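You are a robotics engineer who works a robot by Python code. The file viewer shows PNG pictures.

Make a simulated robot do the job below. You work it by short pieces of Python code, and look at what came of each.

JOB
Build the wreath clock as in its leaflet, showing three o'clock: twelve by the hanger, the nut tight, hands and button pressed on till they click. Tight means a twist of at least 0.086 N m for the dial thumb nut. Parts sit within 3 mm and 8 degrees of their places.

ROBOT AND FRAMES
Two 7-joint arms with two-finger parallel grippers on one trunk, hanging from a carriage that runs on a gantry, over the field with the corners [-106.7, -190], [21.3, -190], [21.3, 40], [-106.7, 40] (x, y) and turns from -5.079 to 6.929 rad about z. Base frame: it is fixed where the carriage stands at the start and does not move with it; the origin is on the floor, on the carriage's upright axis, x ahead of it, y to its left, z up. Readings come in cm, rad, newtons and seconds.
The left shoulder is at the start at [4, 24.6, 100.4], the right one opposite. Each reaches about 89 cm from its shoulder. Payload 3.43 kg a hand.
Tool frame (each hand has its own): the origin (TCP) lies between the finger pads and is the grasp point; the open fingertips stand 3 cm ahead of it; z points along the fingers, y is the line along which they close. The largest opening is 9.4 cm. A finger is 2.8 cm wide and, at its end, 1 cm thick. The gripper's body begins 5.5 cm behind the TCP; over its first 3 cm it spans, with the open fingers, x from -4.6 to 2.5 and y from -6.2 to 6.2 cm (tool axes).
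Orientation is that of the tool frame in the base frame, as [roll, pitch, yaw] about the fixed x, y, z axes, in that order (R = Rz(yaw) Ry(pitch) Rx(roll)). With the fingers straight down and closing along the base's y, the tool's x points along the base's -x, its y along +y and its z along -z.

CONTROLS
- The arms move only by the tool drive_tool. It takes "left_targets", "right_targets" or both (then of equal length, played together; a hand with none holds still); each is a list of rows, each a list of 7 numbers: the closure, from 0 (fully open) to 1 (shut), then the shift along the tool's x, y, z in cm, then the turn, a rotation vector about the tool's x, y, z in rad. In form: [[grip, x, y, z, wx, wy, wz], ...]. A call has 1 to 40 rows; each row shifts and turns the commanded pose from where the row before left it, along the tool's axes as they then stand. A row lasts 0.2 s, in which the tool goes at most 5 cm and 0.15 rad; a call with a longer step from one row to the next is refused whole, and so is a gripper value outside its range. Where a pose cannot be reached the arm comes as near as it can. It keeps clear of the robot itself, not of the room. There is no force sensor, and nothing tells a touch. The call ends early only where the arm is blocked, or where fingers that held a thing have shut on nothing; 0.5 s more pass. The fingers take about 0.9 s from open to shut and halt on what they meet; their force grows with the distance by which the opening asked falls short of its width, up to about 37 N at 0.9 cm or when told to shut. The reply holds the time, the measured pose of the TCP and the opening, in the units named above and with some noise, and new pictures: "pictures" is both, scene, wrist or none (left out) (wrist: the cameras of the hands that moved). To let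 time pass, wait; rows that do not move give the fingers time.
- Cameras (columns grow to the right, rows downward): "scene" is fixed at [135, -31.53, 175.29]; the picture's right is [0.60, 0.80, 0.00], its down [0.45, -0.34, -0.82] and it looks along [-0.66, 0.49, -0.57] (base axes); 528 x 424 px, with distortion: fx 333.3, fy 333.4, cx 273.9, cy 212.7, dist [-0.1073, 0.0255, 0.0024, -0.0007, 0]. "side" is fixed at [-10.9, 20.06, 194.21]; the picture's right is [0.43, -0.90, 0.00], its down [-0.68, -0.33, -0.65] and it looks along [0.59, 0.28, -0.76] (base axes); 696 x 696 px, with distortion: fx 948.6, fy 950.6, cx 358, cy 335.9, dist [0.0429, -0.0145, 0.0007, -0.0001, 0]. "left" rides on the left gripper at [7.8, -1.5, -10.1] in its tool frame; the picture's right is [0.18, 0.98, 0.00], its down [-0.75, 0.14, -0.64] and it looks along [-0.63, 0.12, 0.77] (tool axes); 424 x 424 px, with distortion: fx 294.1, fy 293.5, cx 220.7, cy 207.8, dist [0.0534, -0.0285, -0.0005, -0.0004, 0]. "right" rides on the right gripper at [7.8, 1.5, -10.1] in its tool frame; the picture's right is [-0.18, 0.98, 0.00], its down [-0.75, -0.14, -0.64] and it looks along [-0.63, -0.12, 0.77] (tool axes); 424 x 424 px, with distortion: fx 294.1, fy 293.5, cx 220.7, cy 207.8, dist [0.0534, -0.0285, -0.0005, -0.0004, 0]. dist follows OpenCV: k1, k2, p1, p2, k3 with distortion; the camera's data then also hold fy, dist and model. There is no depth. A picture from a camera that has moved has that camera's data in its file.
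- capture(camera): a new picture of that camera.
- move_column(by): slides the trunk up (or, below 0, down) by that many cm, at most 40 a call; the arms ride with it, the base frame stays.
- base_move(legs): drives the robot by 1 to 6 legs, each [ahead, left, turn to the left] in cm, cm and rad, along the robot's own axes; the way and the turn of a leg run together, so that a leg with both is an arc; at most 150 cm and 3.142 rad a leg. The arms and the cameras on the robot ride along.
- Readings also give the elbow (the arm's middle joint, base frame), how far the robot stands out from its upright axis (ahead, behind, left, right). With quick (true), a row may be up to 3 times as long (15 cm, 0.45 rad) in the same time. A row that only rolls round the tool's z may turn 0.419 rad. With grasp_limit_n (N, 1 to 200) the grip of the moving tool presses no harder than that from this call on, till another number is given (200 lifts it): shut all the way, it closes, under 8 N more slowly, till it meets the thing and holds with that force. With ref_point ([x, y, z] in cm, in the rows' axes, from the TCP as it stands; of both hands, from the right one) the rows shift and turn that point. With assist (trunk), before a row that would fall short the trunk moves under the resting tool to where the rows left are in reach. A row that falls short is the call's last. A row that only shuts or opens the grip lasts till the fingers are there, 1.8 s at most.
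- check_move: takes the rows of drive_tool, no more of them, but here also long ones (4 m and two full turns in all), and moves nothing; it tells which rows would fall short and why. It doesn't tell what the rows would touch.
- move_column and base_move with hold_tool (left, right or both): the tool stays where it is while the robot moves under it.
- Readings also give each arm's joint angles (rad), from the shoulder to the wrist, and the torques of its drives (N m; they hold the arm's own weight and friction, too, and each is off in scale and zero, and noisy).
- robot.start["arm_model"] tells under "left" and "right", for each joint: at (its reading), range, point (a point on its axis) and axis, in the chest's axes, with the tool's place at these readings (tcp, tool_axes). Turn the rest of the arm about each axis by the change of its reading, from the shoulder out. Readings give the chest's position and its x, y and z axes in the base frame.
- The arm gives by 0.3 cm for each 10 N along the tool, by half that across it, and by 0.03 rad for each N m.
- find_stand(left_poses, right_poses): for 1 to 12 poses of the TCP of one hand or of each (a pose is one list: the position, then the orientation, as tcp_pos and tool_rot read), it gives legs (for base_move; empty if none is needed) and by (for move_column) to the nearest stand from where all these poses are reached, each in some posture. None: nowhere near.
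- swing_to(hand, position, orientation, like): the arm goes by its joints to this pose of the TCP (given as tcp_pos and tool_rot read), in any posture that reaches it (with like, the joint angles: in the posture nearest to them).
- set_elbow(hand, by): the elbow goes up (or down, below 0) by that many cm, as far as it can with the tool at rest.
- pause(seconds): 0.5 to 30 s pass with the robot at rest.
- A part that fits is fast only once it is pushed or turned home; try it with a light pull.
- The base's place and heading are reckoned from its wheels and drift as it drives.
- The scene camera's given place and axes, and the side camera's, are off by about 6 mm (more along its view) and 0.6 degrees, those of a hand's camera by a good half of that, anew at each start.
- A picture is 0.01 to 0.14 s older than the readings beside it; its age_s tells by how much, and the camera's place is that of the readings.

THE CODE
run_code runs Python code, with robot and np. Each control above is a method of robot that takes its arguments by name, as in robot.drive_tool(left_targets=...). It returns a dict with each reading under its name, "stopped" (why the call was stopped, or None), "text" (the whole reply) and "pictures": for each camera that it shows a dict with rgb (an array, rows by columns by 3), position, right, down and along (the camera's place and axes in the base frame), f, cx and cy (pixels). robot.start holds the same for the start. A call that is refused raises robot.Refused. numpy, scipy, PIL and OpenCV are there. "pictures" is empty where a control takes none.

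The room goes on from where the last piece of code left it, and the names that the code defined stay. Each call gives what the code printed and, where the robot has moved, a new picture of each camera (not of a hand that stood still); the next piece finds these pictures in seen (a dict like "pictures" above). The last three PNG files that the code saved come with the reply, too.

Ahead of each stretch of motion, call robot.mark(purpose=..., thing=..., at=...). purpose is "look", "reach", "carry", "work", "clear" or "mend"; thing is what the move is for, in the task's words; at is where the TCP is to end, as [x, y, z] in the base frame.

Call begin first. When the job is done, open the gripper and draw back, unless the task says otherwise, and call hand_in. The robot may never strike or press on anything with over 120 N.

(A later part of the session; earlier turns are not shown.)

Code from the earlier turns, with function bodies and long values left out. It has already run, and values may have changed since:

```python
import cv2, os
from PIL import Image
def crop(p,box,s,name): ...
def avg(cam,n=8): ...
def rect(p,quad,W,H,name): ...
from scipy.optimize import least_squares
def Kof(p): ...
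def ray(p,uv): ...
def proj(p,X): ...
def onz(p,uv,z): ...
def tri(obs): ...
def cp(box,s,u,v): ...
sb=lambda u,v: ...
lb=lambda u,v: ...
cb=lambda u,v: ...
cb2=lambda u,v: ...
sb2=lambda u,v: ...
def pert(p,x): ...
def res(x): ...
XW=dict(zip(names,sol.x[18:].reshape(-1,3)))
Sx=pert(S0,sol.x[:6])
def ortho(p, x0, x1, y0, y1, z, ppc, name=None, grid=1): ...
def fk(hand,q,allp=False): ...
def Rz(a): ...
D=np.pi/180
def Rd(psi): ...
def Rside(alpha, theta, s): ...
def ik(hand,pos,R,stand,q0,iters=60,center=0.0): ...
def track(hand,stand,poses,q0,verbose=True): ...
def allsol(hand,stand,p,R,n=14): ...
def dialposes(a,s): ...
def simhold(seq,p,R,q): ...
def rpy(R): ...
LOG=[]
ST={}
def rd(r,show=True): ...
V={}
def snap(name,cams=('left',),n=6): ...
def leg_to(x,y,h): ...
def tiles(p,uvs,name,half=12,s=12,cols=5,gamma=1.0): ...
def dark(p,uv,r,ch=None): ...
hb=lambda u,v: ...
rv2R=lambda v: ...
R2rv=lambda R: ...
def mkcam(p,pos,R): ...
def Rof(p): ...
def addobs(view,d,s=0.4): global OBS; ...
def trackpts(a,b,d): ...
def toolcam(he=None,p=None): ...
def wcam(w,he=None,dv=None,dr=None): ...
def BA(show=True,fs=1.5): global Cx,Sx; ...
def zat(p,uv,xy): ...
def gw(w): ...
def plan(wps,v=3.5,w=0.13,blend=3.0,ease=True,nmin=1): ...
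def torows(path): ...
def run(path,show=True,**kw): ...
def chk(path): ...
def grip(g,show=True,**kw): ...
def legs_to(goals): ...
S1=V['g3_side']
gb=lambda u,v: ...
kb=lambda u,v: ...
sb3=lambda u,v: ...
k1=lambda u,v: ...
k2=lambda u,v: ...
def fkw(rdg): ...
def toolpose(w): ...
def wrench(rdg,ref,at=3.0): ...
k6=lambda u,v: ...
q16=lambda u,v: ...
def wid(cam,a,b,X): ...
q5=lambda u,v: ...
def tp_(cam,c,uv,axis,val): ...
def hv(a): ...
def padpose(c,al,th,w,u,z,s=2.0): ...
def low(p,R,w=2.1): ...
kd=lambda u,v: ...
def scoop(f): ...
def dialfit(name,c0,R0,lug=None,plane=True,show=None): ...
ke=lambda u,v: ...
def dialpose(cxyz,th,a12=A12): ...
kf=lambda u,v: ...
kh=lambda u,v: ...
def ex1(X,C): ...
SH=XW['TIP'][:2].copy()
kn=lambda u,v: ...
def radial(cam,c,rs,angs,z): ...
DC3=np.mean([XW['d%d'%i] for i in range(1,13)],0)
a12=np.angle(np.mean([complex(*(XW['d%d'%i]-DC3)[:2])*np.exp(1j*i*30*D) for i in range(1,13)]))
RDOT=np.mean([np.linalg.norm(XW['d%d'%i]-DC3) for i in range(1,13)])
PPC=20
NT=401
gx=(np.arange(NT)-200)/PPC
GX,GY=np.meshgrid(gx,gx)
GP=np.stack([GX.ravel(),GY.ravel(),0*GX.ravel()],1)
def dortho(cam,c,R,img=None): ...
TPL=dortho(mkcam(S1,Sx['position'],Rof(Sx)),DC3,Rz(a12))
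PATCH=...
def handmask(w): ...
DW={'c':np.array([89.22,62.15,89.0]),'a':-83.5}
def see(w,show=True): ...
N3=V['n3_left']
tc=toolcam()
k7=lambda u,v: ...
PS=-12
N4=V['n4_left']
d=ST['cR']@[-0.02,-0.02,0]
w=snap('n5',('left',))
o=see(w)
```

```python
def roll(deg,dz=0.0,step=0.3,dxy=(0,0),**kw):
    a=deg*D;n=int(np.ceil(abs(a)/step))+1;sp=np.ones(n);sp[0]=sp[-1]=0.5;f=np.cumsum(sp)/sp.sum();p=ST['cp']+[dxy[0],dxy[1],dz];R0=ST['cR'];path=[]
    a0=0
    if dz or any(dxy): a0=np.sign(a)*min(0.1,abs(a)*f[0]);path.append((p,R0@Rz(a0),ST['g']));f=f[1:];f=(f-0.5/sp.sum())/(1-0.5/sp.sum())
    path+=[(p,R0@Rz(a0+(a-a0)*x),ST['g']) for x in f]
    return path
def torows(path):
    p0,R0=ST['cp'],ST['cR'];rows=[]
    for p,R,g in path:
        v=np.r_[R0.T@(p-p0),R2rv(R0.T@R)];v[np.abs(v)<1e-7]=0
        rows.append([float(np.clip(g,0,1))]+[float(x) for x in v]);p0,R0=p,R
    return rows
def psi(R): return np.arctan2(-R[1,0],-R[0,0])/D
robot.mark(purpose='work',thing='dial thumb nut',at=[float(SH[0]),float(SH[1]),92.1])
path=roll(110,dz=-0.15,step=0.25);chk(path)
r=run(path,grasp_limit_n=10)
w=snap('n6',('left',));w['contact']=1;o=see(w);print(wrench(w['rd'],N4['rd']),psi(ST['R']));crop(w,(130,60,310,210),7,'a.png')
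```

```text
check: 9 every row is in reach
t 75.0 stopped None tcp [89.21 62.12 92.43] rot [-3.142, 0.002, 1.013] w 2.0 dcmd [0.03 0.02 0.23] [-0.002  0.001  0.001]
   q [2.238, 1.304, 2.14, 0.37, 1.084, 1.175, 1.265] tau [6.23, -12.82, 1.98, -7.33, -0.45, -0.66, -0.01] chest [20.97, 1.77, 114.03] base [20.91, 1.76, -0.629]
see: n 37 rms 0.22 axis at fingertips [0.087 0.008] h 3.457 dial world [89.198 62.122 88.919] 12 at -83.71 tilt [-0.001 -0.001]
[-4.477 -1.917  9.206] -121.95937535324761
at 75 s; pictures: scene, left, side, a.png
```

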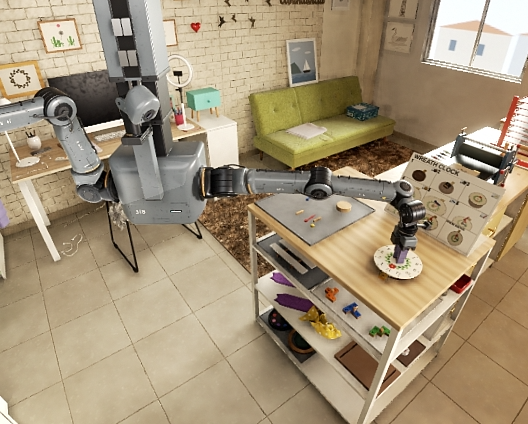

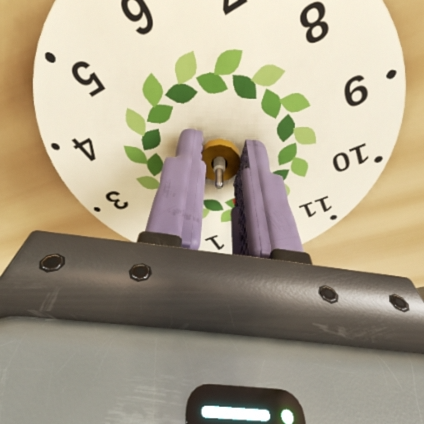

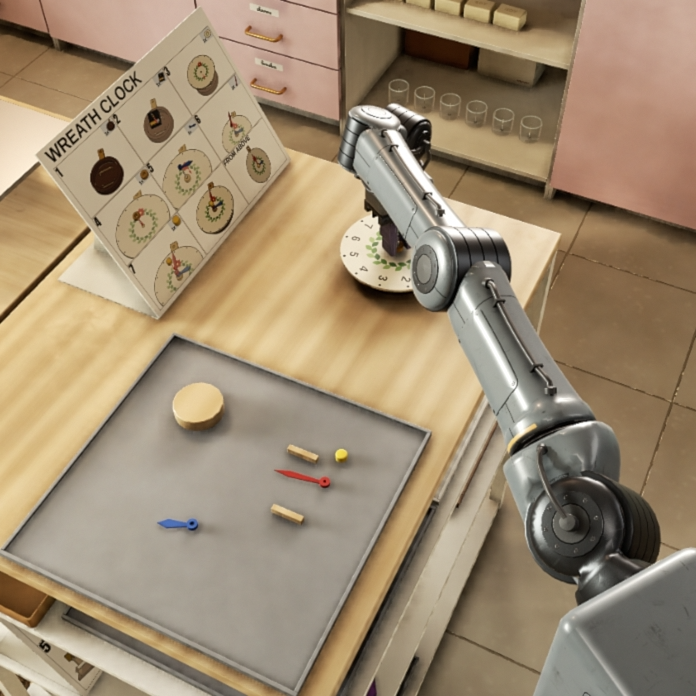

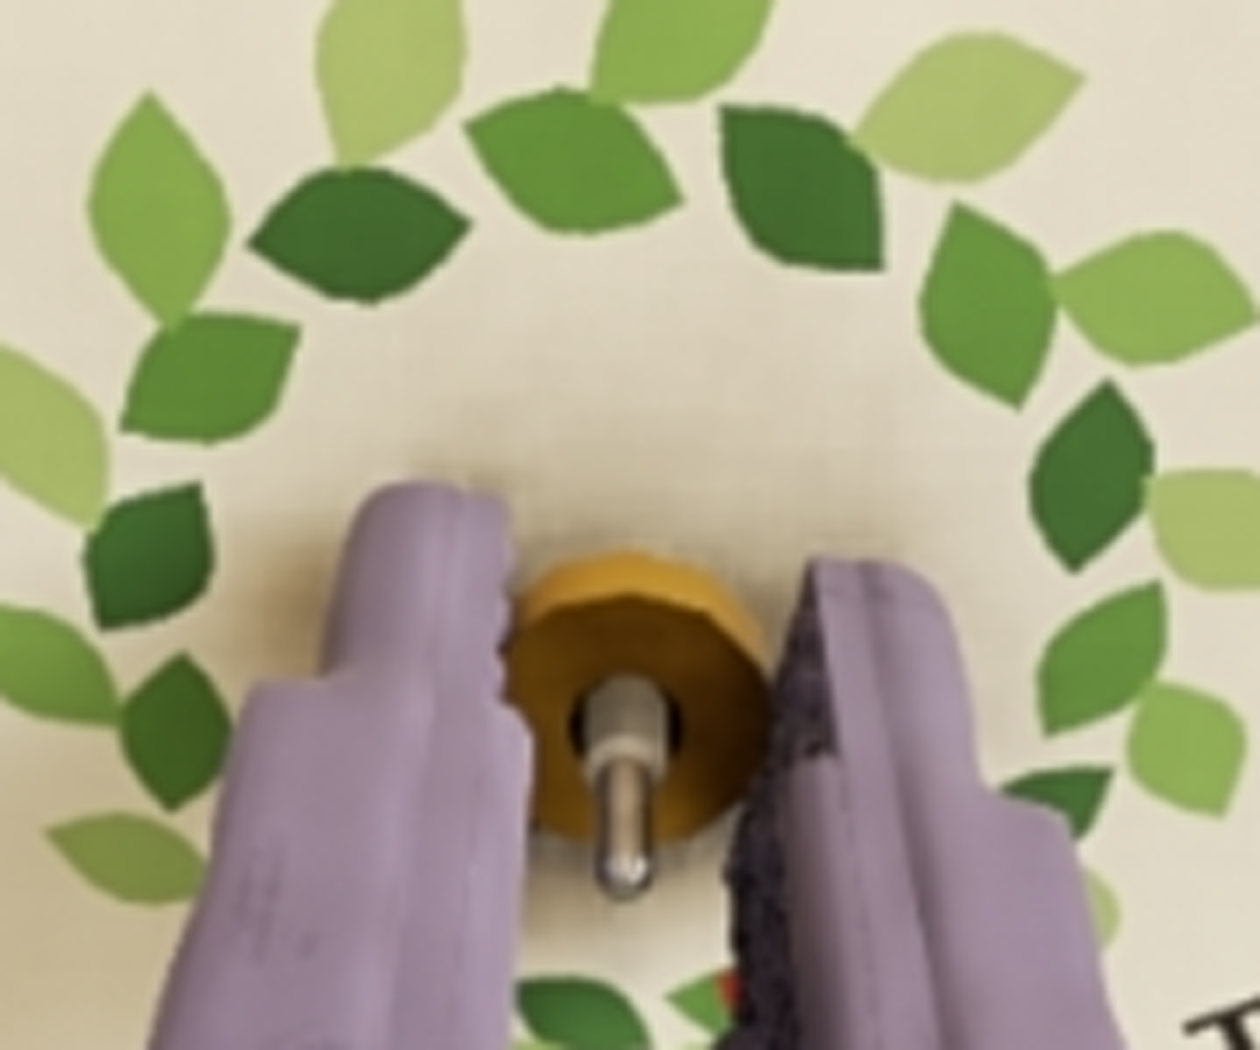

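```python
path=roll(220,step=0.35);t=chk(path)
if 'every' in t:
    r=run(path)
    w=snap('n7',('left',));w['contact']=1;o=see(w);print(wrench(w['rd'],N4['rd']),psi(ST['R']));crop(w,(130,60,310,210),7,'a.png')
```

```text
check: 12 every row is in reach
t 77.7 stopped None tcp [89.17 62.   92.19] rot [-3.139, 0.004, -2.832] w 2.0 dcmd [-0.01 -0.1  -0.01] [-0.001 -0.005 -0.005]
   q [2.21, 1.319, 2.171, 0.34, 1.103, 1.182, -2.559] tau [6.26, -12.15, 1.73, -7.31, -0.12, 0.05, -0.05] chest [20.99, 1.76, 114.01] base [20.91, 1.76, -0.629]
see: n 36 rms 0.29 axis at fingertips [-0.022  0.041] h 3.339 dial world [89.154 62.078 88.896] 12 at -83.75 tilt [-0.001  0.001]
[-0.892 -0.815  6.378] 17.738352418950875
at 78 s; pictures: scene, left, side, a.png
```

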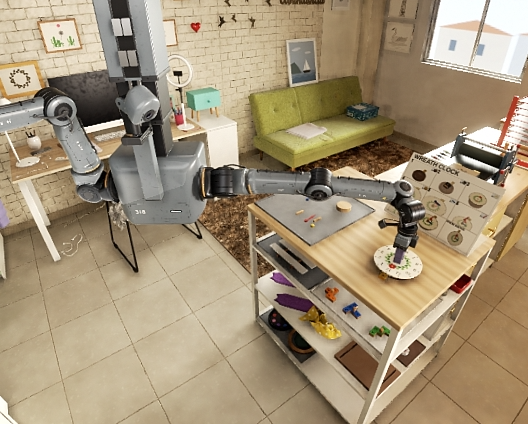

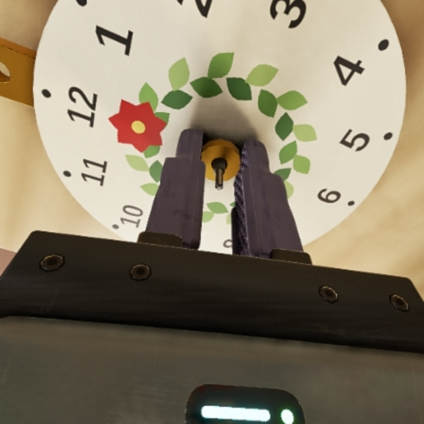

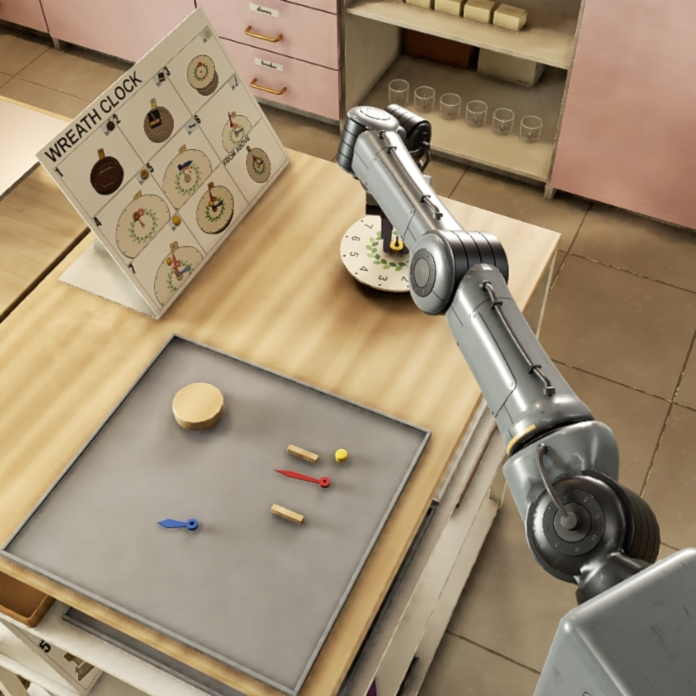

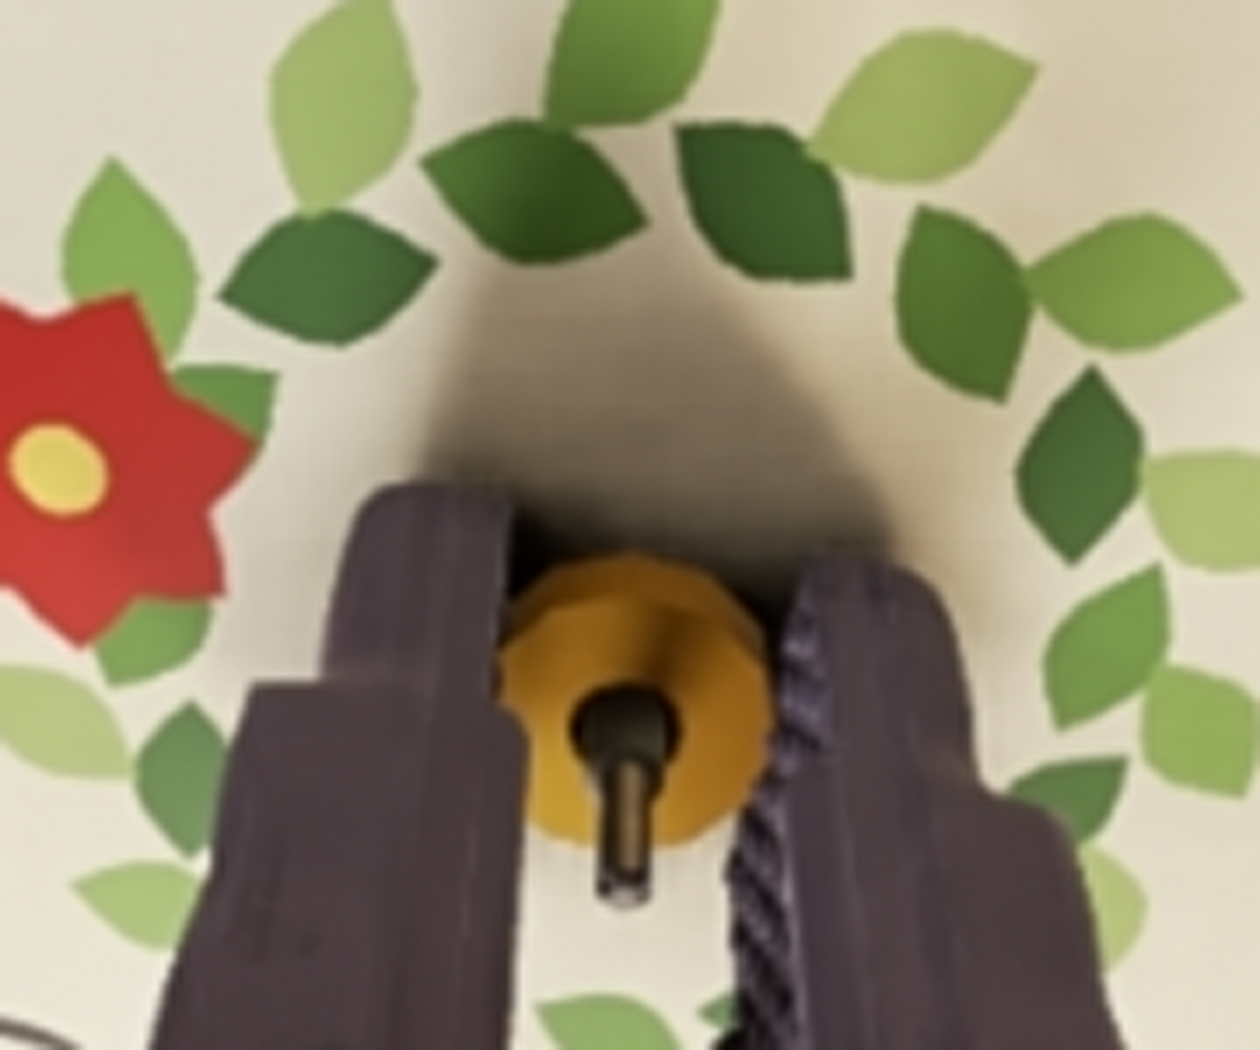

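```python
def rewind(deg,dz):
    p=ST['cp']+[0,0,dz];g=gw(3.1);Rk=ST['cR']
    r=run([(p,Rk,ST['g']),(p,Rk,g)])
    assert r['left_width']>2.7
    path=roll(-deg,step=0.4);t=chk(path);assert 'every' in t
    return run(path)
r=rewind(300,0.13)
w=snap('n8',('left',));o=see(w);print(psi(ST['R']));crop(w,(150,100,300,210),8,'a.png')
```

```text
t 78.5 stopped None tcp [89.17 62.   92.18] rot [-3.14, 0.004, -2.826] w 3.1 dcmd [-0.01 -0.1  -0.15] [-0.    -0.004  0.001]
   q [2.211, 1.319, 2.171, 0.339, 1.101, 1.183, -2.553] tau [6.62, -12.63, 1.75, -7.56, -0.06, 0.24, 0.03] chest [20.98, 1.75, 114.0] base [20.91, 1.76, -0.629]
check: 15 every row is in reach
t 81.9 stopped None tcp [89.28 61.96 92.31] rot [-3.138, 0.001, 2.411] w 3.1 dcmd [ 0.1  -0.14 -0.02] [-0.003  0.002  0.002]
   q [2.628, 1.157, 2.375, 0.775, -0.546, 1.105, 1.267] tau [7.95, -18.18, 2.41, -8.18, -0.02, 0.29, -0.07] chest [21.03, 1.66, 113.94] base [20.91, 1.76, -0.629]
see: n 31 rms 0.26 axis at fingertips [0.1   0.094] h 3.416 dial world [89.265 62.098 88.937] 12 at -83.57 tilt [0.001 0.001]
-41.85987559395852
at 82 s; pictures: scene, left, side, a.png
```

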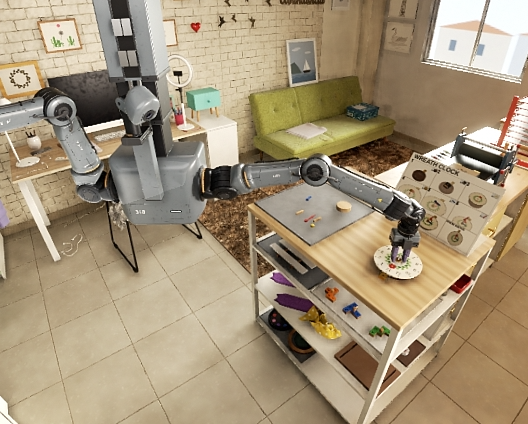

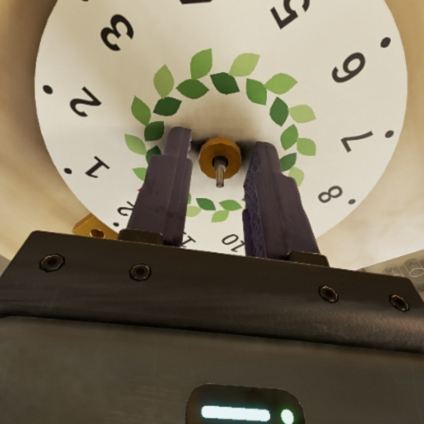

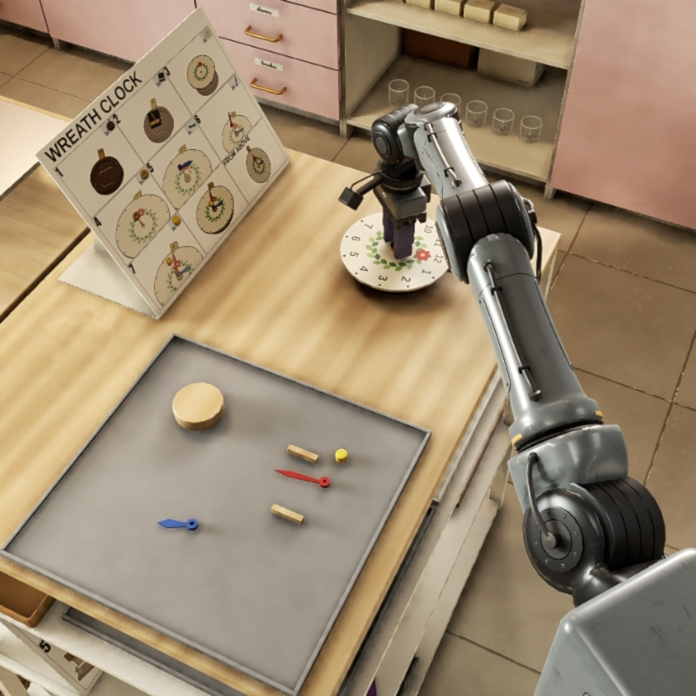

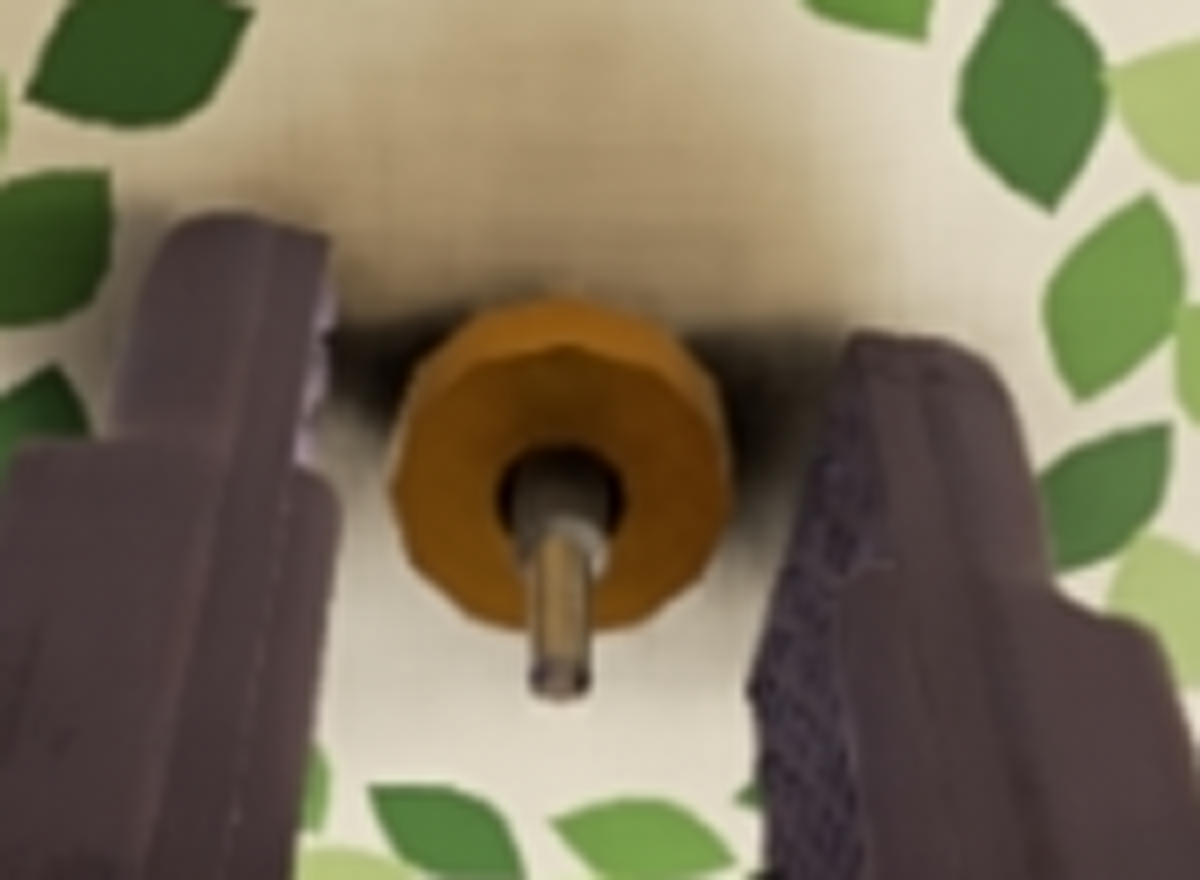

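```python
N8=V['n8_left']
d=ST['cR']@[0.07,0.05,0]
r=run([(ST['cp']+d,ST['cR'],ST['g']),(ST['cp']+d,ST['cR'],1.0)],grasp_limit_n=10)
path=roll(300,dz=-0.22,step=0.35);t=chk(path)
if 'every' in t and r['left_width']>1.9:
    r=run(path)
    w=snap('n9',('left',));w['contact']=1;o=see(w);print(wrench(w['rd'],N4['rd']),psi(ST['R']));crop(w,(150,100,300,210),8,'a.png')
```

```text
t 83.4 stopped None tcp [89.18 62.13 92.34] rot [-3.139, 0.002, 2.407] w 2.13 dcmd [ 0.02 -0.05  0.01] [-0.003  0.    -0.002]
   q [2.625, 1.159, 2.374, 0.77, -0.543, 1.11, 1.265] tau [8.77, -18.51, 2.36, -7.83, -0.13, 0.08, -0.05] chest [21.03, 1.67, 113.94] base [20.91, 1.76, -0.629]
check: 16 every row is in reach
t 87.0 stopped None tcp [89.23 62.15 92.16] rot [3.141, -0.001, -2.831] w 2.1 dcmd [ 0.07 -0.03  0.05] [ 0.     0.001 -0.004]
   q [2.194, 1.325, 2.194, 0.332, 1.098, 1.194, -2.56] tau [6.31, -11.81, 1.33, -7.75, 0.04, 0.15, -0.05] chest [21.03, 1.67, 113.94] base [20.91, 1.76, -0.629]
see: n 31 rms 0.27 axis at fingertips [-0.043  0.04 ] h 3.174 dial world [89.219 62.1   88.888] 12 at -83.63 tilt [-0.001  0.001]
[-0.084 -0.313  4.928] 17.795648198463947
at 87 s; pictures: scene, left, side, a.png
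```

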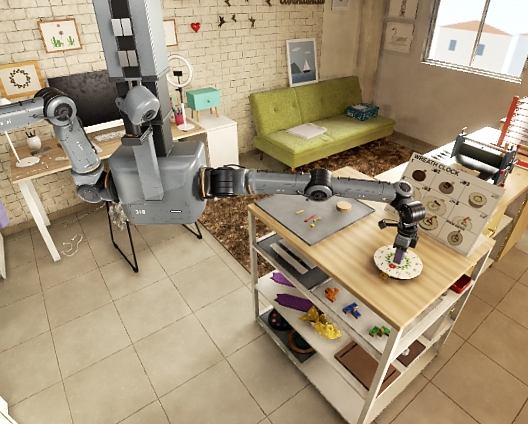

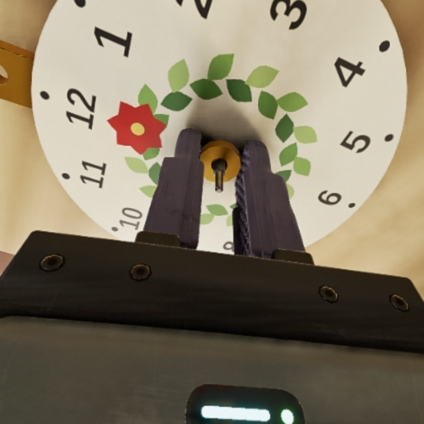

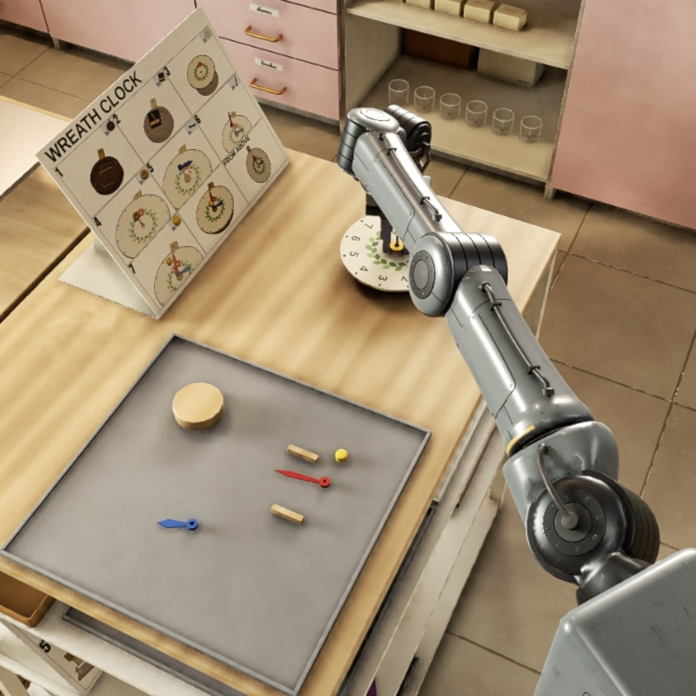

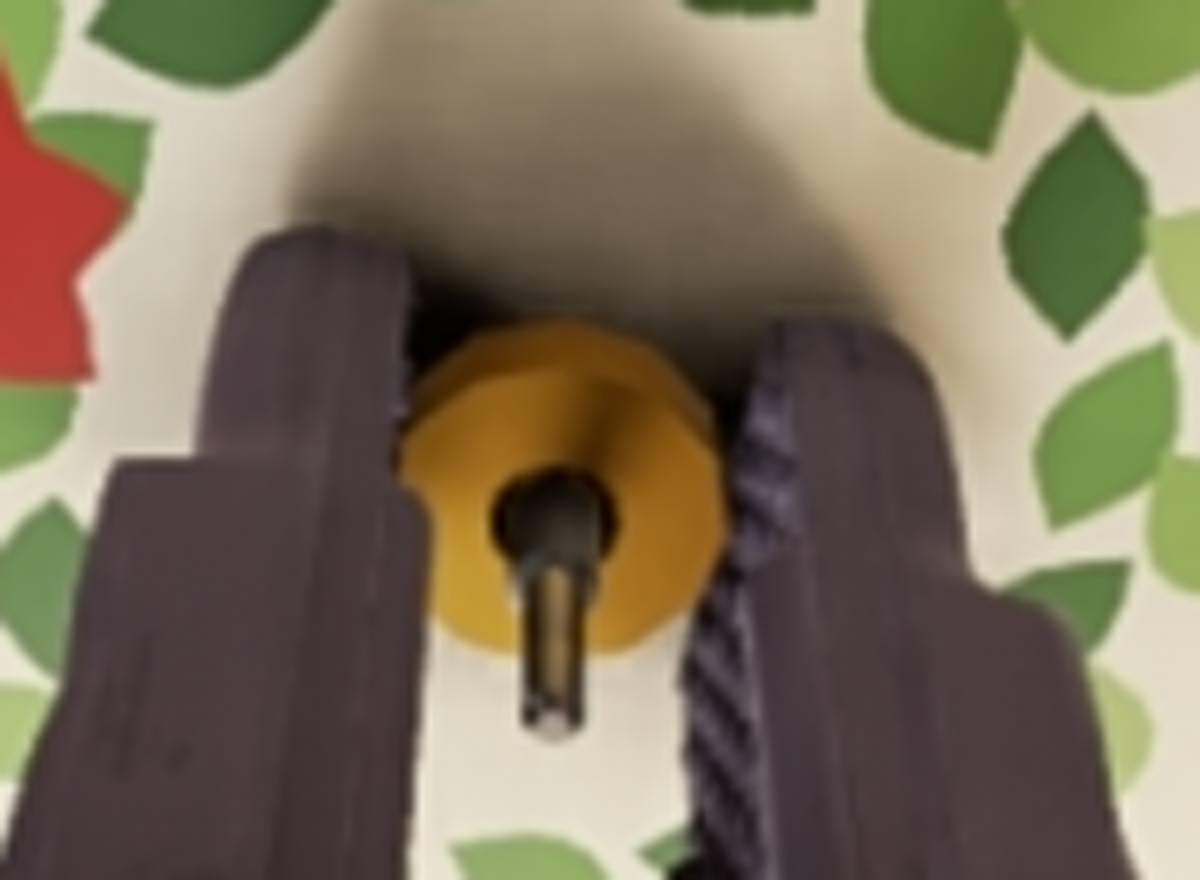

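```python
def nutview(names,fn,zn=2.48):
    T=[]
    for n in names:
        w=V[n+'_left'];tc=toolcam(p=w);g=(np.arange(400)-200)/130;Yt,Xt=np.meshgrid(g,-g)
        uv=proj(tc,np.stack([Xt.ravel(),Yt.ravel(),np.full(Xt.size,zn)],1)).astype(np.float32).reshape(400,400,2)
        t=cv2.remap(w['f32'],uv[...,0],uv[...,1],cv2.INTER_CUBIC);t=(255*(np.clip(t,0,255)/255)**0.7).astype(np.uint8)
        for v in range(5,400,65): cv2.line(t,(0,v),(12,v),(0,255,0),1);cv2.line(t,(197,v),(203,v),(0,255,0),1)
        cv2.putText(t,n,(20,20),0,0.7,(255,0,255),2);T.append(t)
    while len(T)%3: T.append(0*T[0])
    Image.fromarray(np.vstack([np.hstack(T[i:i+3]) for i in range(0,len(T),3)])).save(fn)
nutview(['n2','n5','n6','n7','n8','n9'],'a.png')
print([(l['t'],l['left_joint torques'][6]) for l in LOG[-16:]])
```

```text
[(53.3, -0.03), (54.1, -0.01), (56.5, -0.03), (57.6, 0.01), (63.1, -0.05), (64.6, -0.03), (65.8, 0.0), (69.8, -0.01), (71.6, 0.0), (72.8, -0.07), (75.0, -0.01), (77.7, -0.05), (78.5, 0.03), (81.9, -0.07), (83.4, -0.05), (87.0, -0.05)]
at 87 s; pictures: a.png
```

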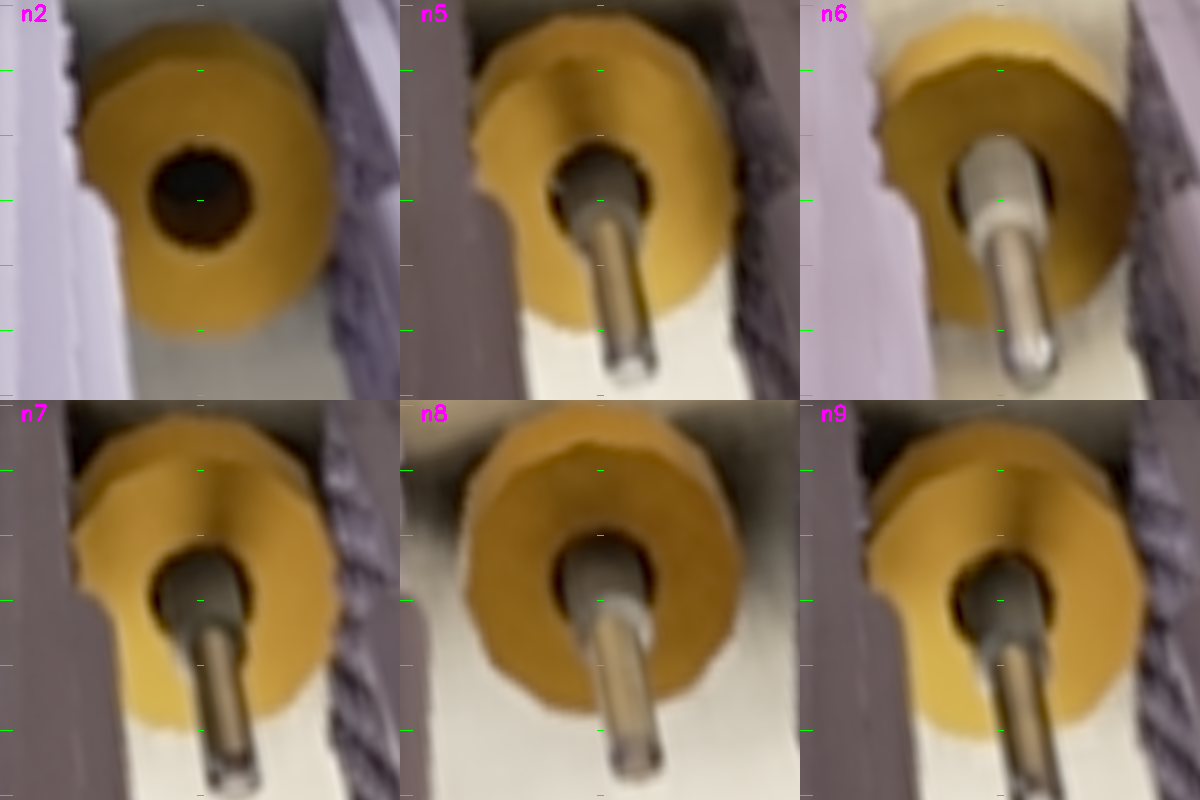

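```python
r=rewind(280,0.1)
w=snap('n10',('left',));o=see(w);print(psi(ST['R']));crop(w,(150,100,300,210),8,'a.png');nutview(['n8','n10'],'b.png',2.56)
```

```text
t 87.6 stopped None tcp [89.27 62.03 92.22] rot [3.141, -0.001, -2.831] w 3.1 dcmd [ 0.11 -0.15  0.01] [ 0.     0.001 -0.004]
   q [2.199, 1.325, 2.192, 0.33, 1.098, 1.196, -2.56] tau [6.88, -12.75, 1.41, -7.81, -0.05, 0.3, 0.02] chest [21.04, 1.67, 113.95] base [20.91, 1.76, -0.629]
check: 14 every row is in reach
t 90.8 stopped None tcp [89.25 62.11 92.22] rot [-3.14, 0.003, 2.067] w 3.1 dcmd [ 0.09 -0.07  0.01] [-0.003 -0.     0.008]
   q [2.635, 1.152, 2.344, 0.789, -0.482, 1.108, 0.972] tau [8.09, -18.46, 2.19, -8.08, -0.1, 0.27, -0.04] chest [21.03, 1.67, 113.94] base [20.91, 1.76, -0.629]
see: n 32 rms 0.25 axis at fingertips [ 0.011 -0.03 ] h 3.307 dial world [89.242 62.092 88.934] 12 at -83.59 tilt [ 0.001 -0.   ]
-61.569623746458824
at 91 s; pictures: scene, left, side, a.png, b.png
```

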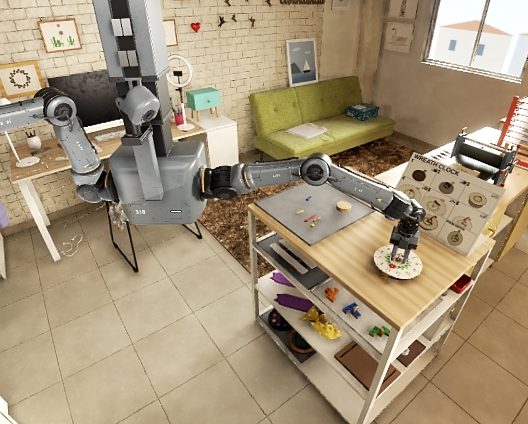

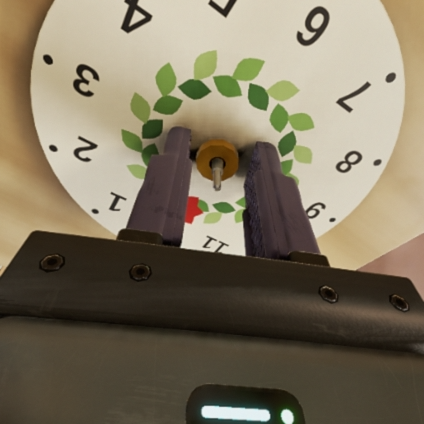

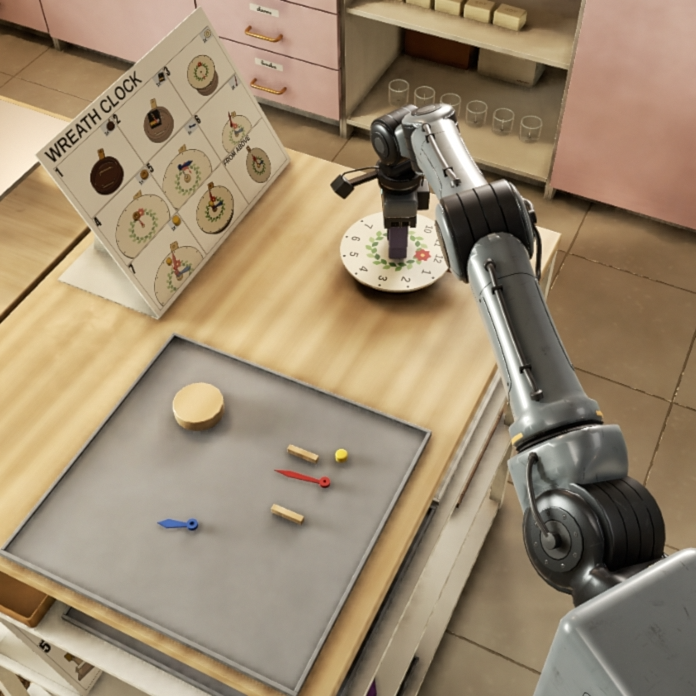

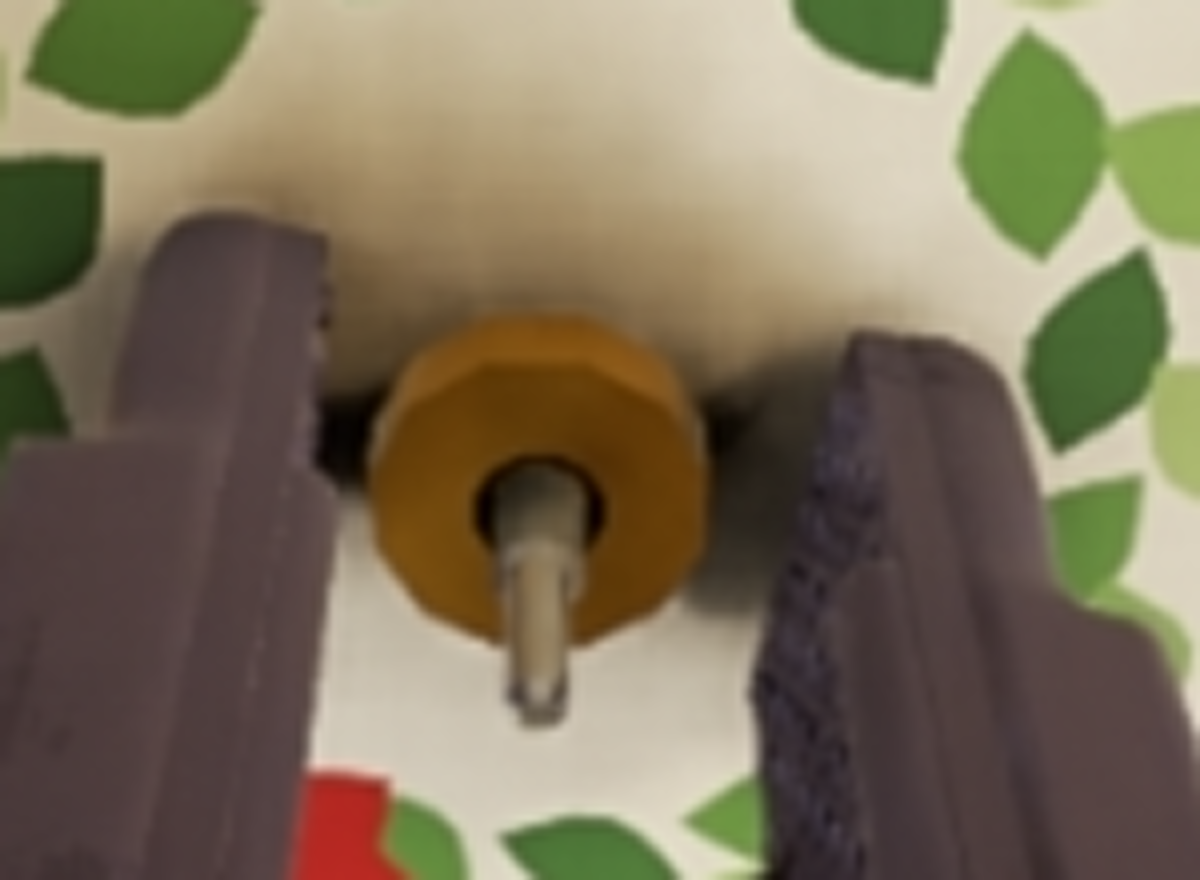

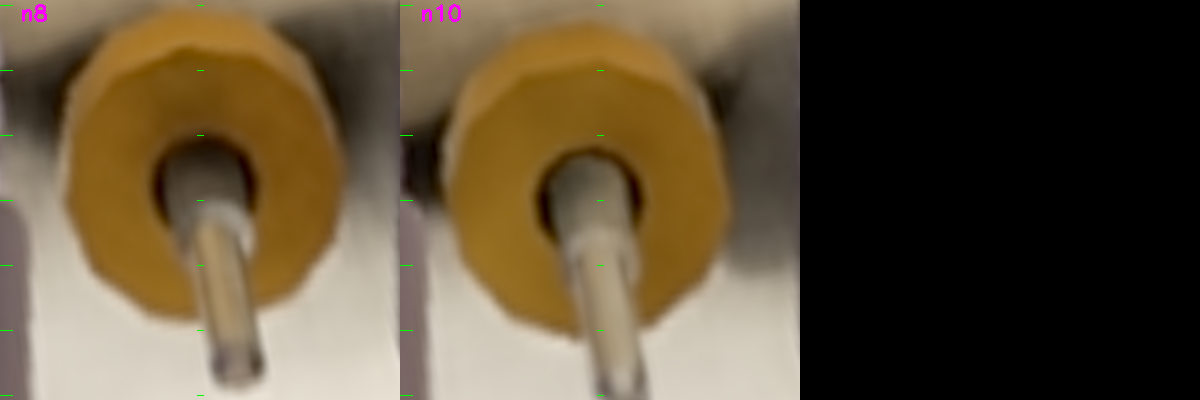

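```python
d=ST['cR']@[0.0,-0.05,0.07]
r=run([(ST['cp']+d,ST['cR'],ST['g']),(ST['cp']+d,ST['cR'],1.0)],grasp_limit_n=15)
names=[];tot=0
for i,(a,dz) in enumerate([(90,-0.25),(40,0),(30,0),(30,0),(30,0),(30,0),(30,0)]):
    r=run(roll(a,dz=dz,step=0.25),show=False);tot+=a
    n='t%d'%i;w=snap(n,('left',),4);w['contact']=1;names.append(n)
    print(tot,'w',r['left_width'],'tau',r['left_joint torques'],'q7',r['left_joint angles'][6],'lag %.2f'%(psi(ST['R'])-psi(ST['cR'])));o=see(w)
    if r['stopped'] or abs(r['left_joint torques'][6]+0.02)>0.085 or abs(o['a']+83.6)>1.2: break
nutview(names[-6:],'b.png',2.53);crop(w,(150,100,300,210),8,'a.png')
```

```text
t 92.3 stopped None tcp [89.12 62.08 92.12] rot [-3.142, 0.003, 2.061] w 2.0 dcmd [-0.   -0.08 -0.02] [-0.002 -0.002  0.002]
   q [2.644, 1.152, 2.337, 0.798, -0.487, 1.101, 0.967] tau [8.42, -18.72, 2.48, -8.1, -0.05, 0.24, 0.0] chest [21.03, 1.67, 113.94] base [20.91, 1.76, -0.629]
90 w 2.0 tau [7.11, -15.41, 1.05, -7.12, -0.02, 0.02, -0.04] q7 -0.017 lag 0.02
see: n 35 rms 0.22 axis at fingertips [-0.019 -0.021] h 3.169 dial world [89.194 62.041 88.896] 12 at -83.26 tilt [-0.001 -0.001]
130 w 2.0 tau [7.62, -14.55, 0.84, -7.28, -0.1, 0.01, -0.08] q7 -0.452 lag 0.14
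see: n 36 rms 0.25 axis at fingertips [-0.035 -0.026] h 3.141 dial world [89.196 62.029 88.936] 12 at -83.25 tilt [-0.001  0.   ]
160 w 2.0 tau [6.75, -14.29, 0.58, -7.16, -0.2, 0.13, -0.05] q7 -0.831 lag 0.06
see: n 35 rms 0.26 axis at fingertips [-0.054 -0.018] h 3.122 dial world [89.157 62.038 88.883] 12 at -83.44 tilt [-0.001  0.001]
190 w 2.0 tau [6.28, -13.25, 0.38, -7.13, -0.55, -0.26, -0.03] q7 -1.182 lag 0.15
see: n 33 rms 0.24 axis at fingertips [-0.066  0.001] h 3.114 dial world [89.076 62.092 88.838] 12 at -83.24 tilt [-0.001 -0.   ]
220 w 2.0 tau [6.29, -12.48, 0.67, -6.08, 0.05, 0.18, -0.03] q7 -1.553 lag 0.07
see: n 36 rms 0.28 axis at fingertips [-0.074  0.01 ] h 3.108 dial world [89.16  62.162 88.881] 12 at -83.25 tilt [-0.001 -0.001]
250 w 2.0 tau [5.88, -11.74, 1.16, -7.03, -0.15, 0.2, 0.0] q7 -2.053 lag -0.01
see: n 34 rms 0.29 axis at fingertips [-0.073  0.024] h 3.098 dial world [89.129 62.174 88.847] 12 at -83.54 tilt [-0.001 -0.   ]
280 w 2.0 tau [5.88, -11.38, 1.55, -6.85, -0.15, 0.15, -0.02] q7 -2.564 lag 0.02
see: n 31 rms 0.29 axis at fingertips [-0.045  0.027] h 3.074 dial world [89.094 62.168 88.899] 12 at -83.61 tilt [-0.001  0.001]
at 101 s; pictures: scene, left, side, b.png, a.png
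```

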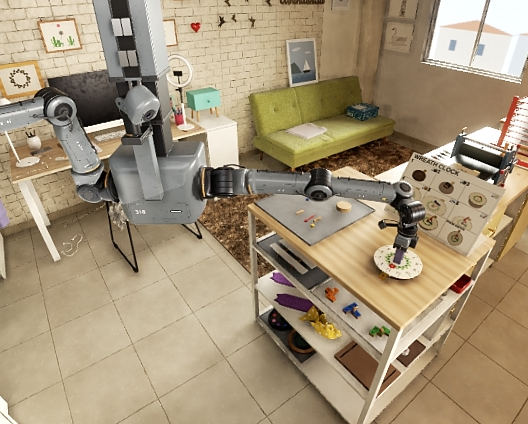

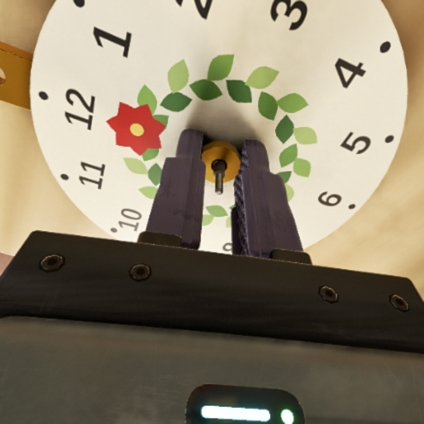

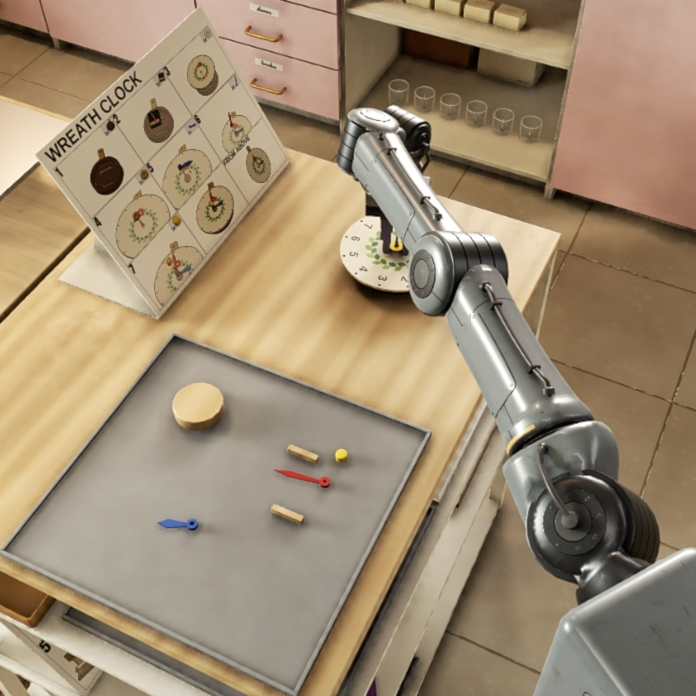

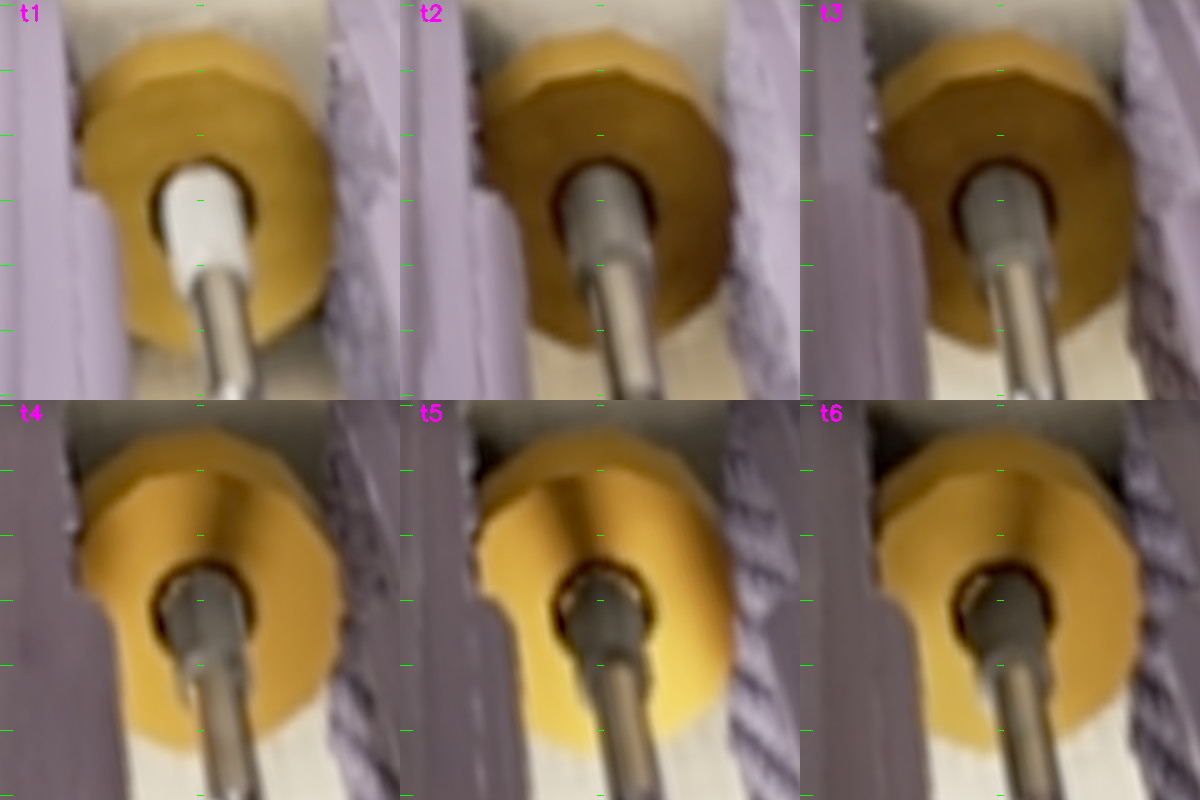

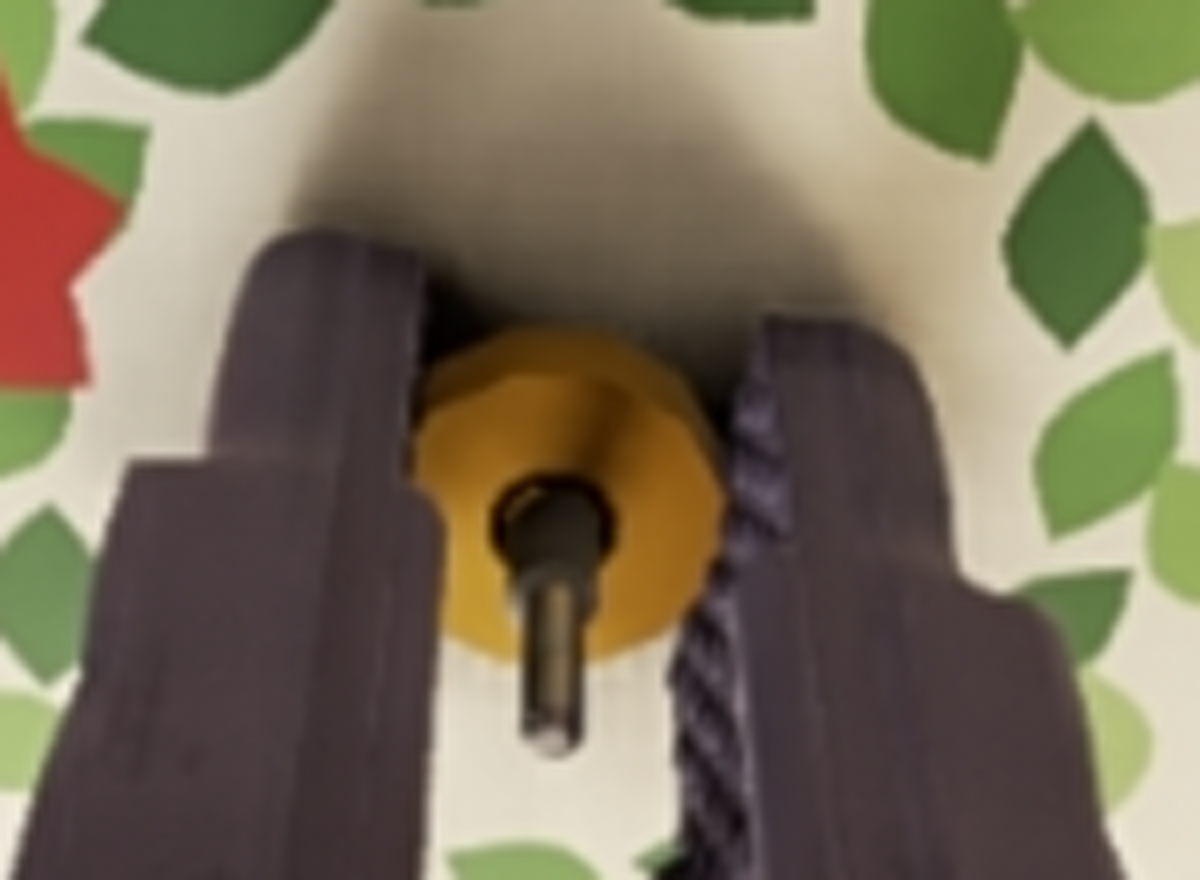

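```python
r=run(roll(15,step=0.2))
w=snap('t7',('left',));w['contact']=1;o=see(w)
nutview(['n10','t0','t1','t5','t6','t7'],'b.png',2.53)
def shift(a,b,c,h):
    A=cv2.cvtColor(a['f32'],cv2.COLOR_RGB2GRAY);B=cv2.cvtColor(b['f32'],cv2.COLOR_RGB2GRAY);s=8
    T=cv2.resize(A[c[1]-h[1]:c[1]+h[1]+1,c[0]-h[0]:c[0]+h[0]+1],None,fx=s,fy=s,interpolation=cv2.INTER_CUBIC);I=cv2.resize(B[c[1]-h[1]-5:c[1]+h[1]+6,c[0]-h[0]-5:c[0]+h[0]+6],None,fx=s,fy=s,interpolation=cv2.INTER_CUBIC)
    cc=cv2.matchTemplate(I,T,cv2.TM_CCOEFF_NORMED);j,i=np.unravel_index(cc.argmax(),cc.shape);return np.array([i/s-5,j/s-5])
tc=toolcam()
for n in ['n7','n9','t6']:
    w_=V[n+'_left'];h=w_['see']['h'];ut=np.array([218.6,188.7])+shift(V['n9_left'],w_,(219,189),(6,4));un=np.array([219,158.0])+shift(V['n9_left'],w_,(219,159),(10,4))
    T=onz(tc,ut,h-2.75);o_,d_=ray(tc,un);z=(o_+d_*(T[0]+0.4-o_[0])/d_[0])[2];print(n,T,'nut top above dial',h-z)
```

```text
t 101.9 stopped None tcp [89.21 62.18 92.08] rot [-3.141, -0.001, -3.086] w 2.0 dcmd [0.09 0.02 0.19] [-0.001  0.001  0.003]
   q [2.176, 1.332, 2.22, 0.319, 1.096, 1.203, -2.817] tau [5.95, -11.27, 1.31, -7.32, -0.1, 0.11, -0.08] chest [20.86, 1.72, 113.88] base [20.91, 1.76, -0.629]
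see: n 36 rms 0.30 axis at fingertips [ 0.001 -0.044] h 3.069 dial world [89.095 62.107 88.913] 12 at -83.68 tilt [-0.     0.001]
n7 [0.019 0.001 0.589] nut top above dial 0.8496847501785436
n9 [-0.001  0.005  0.424] nut top above dial 0.7349175247044148
t6 [-0.025  0.01   0.324] nut top above dial 0.6556938208771026
at 102 s; pictures: scene, left, side, b.png
```

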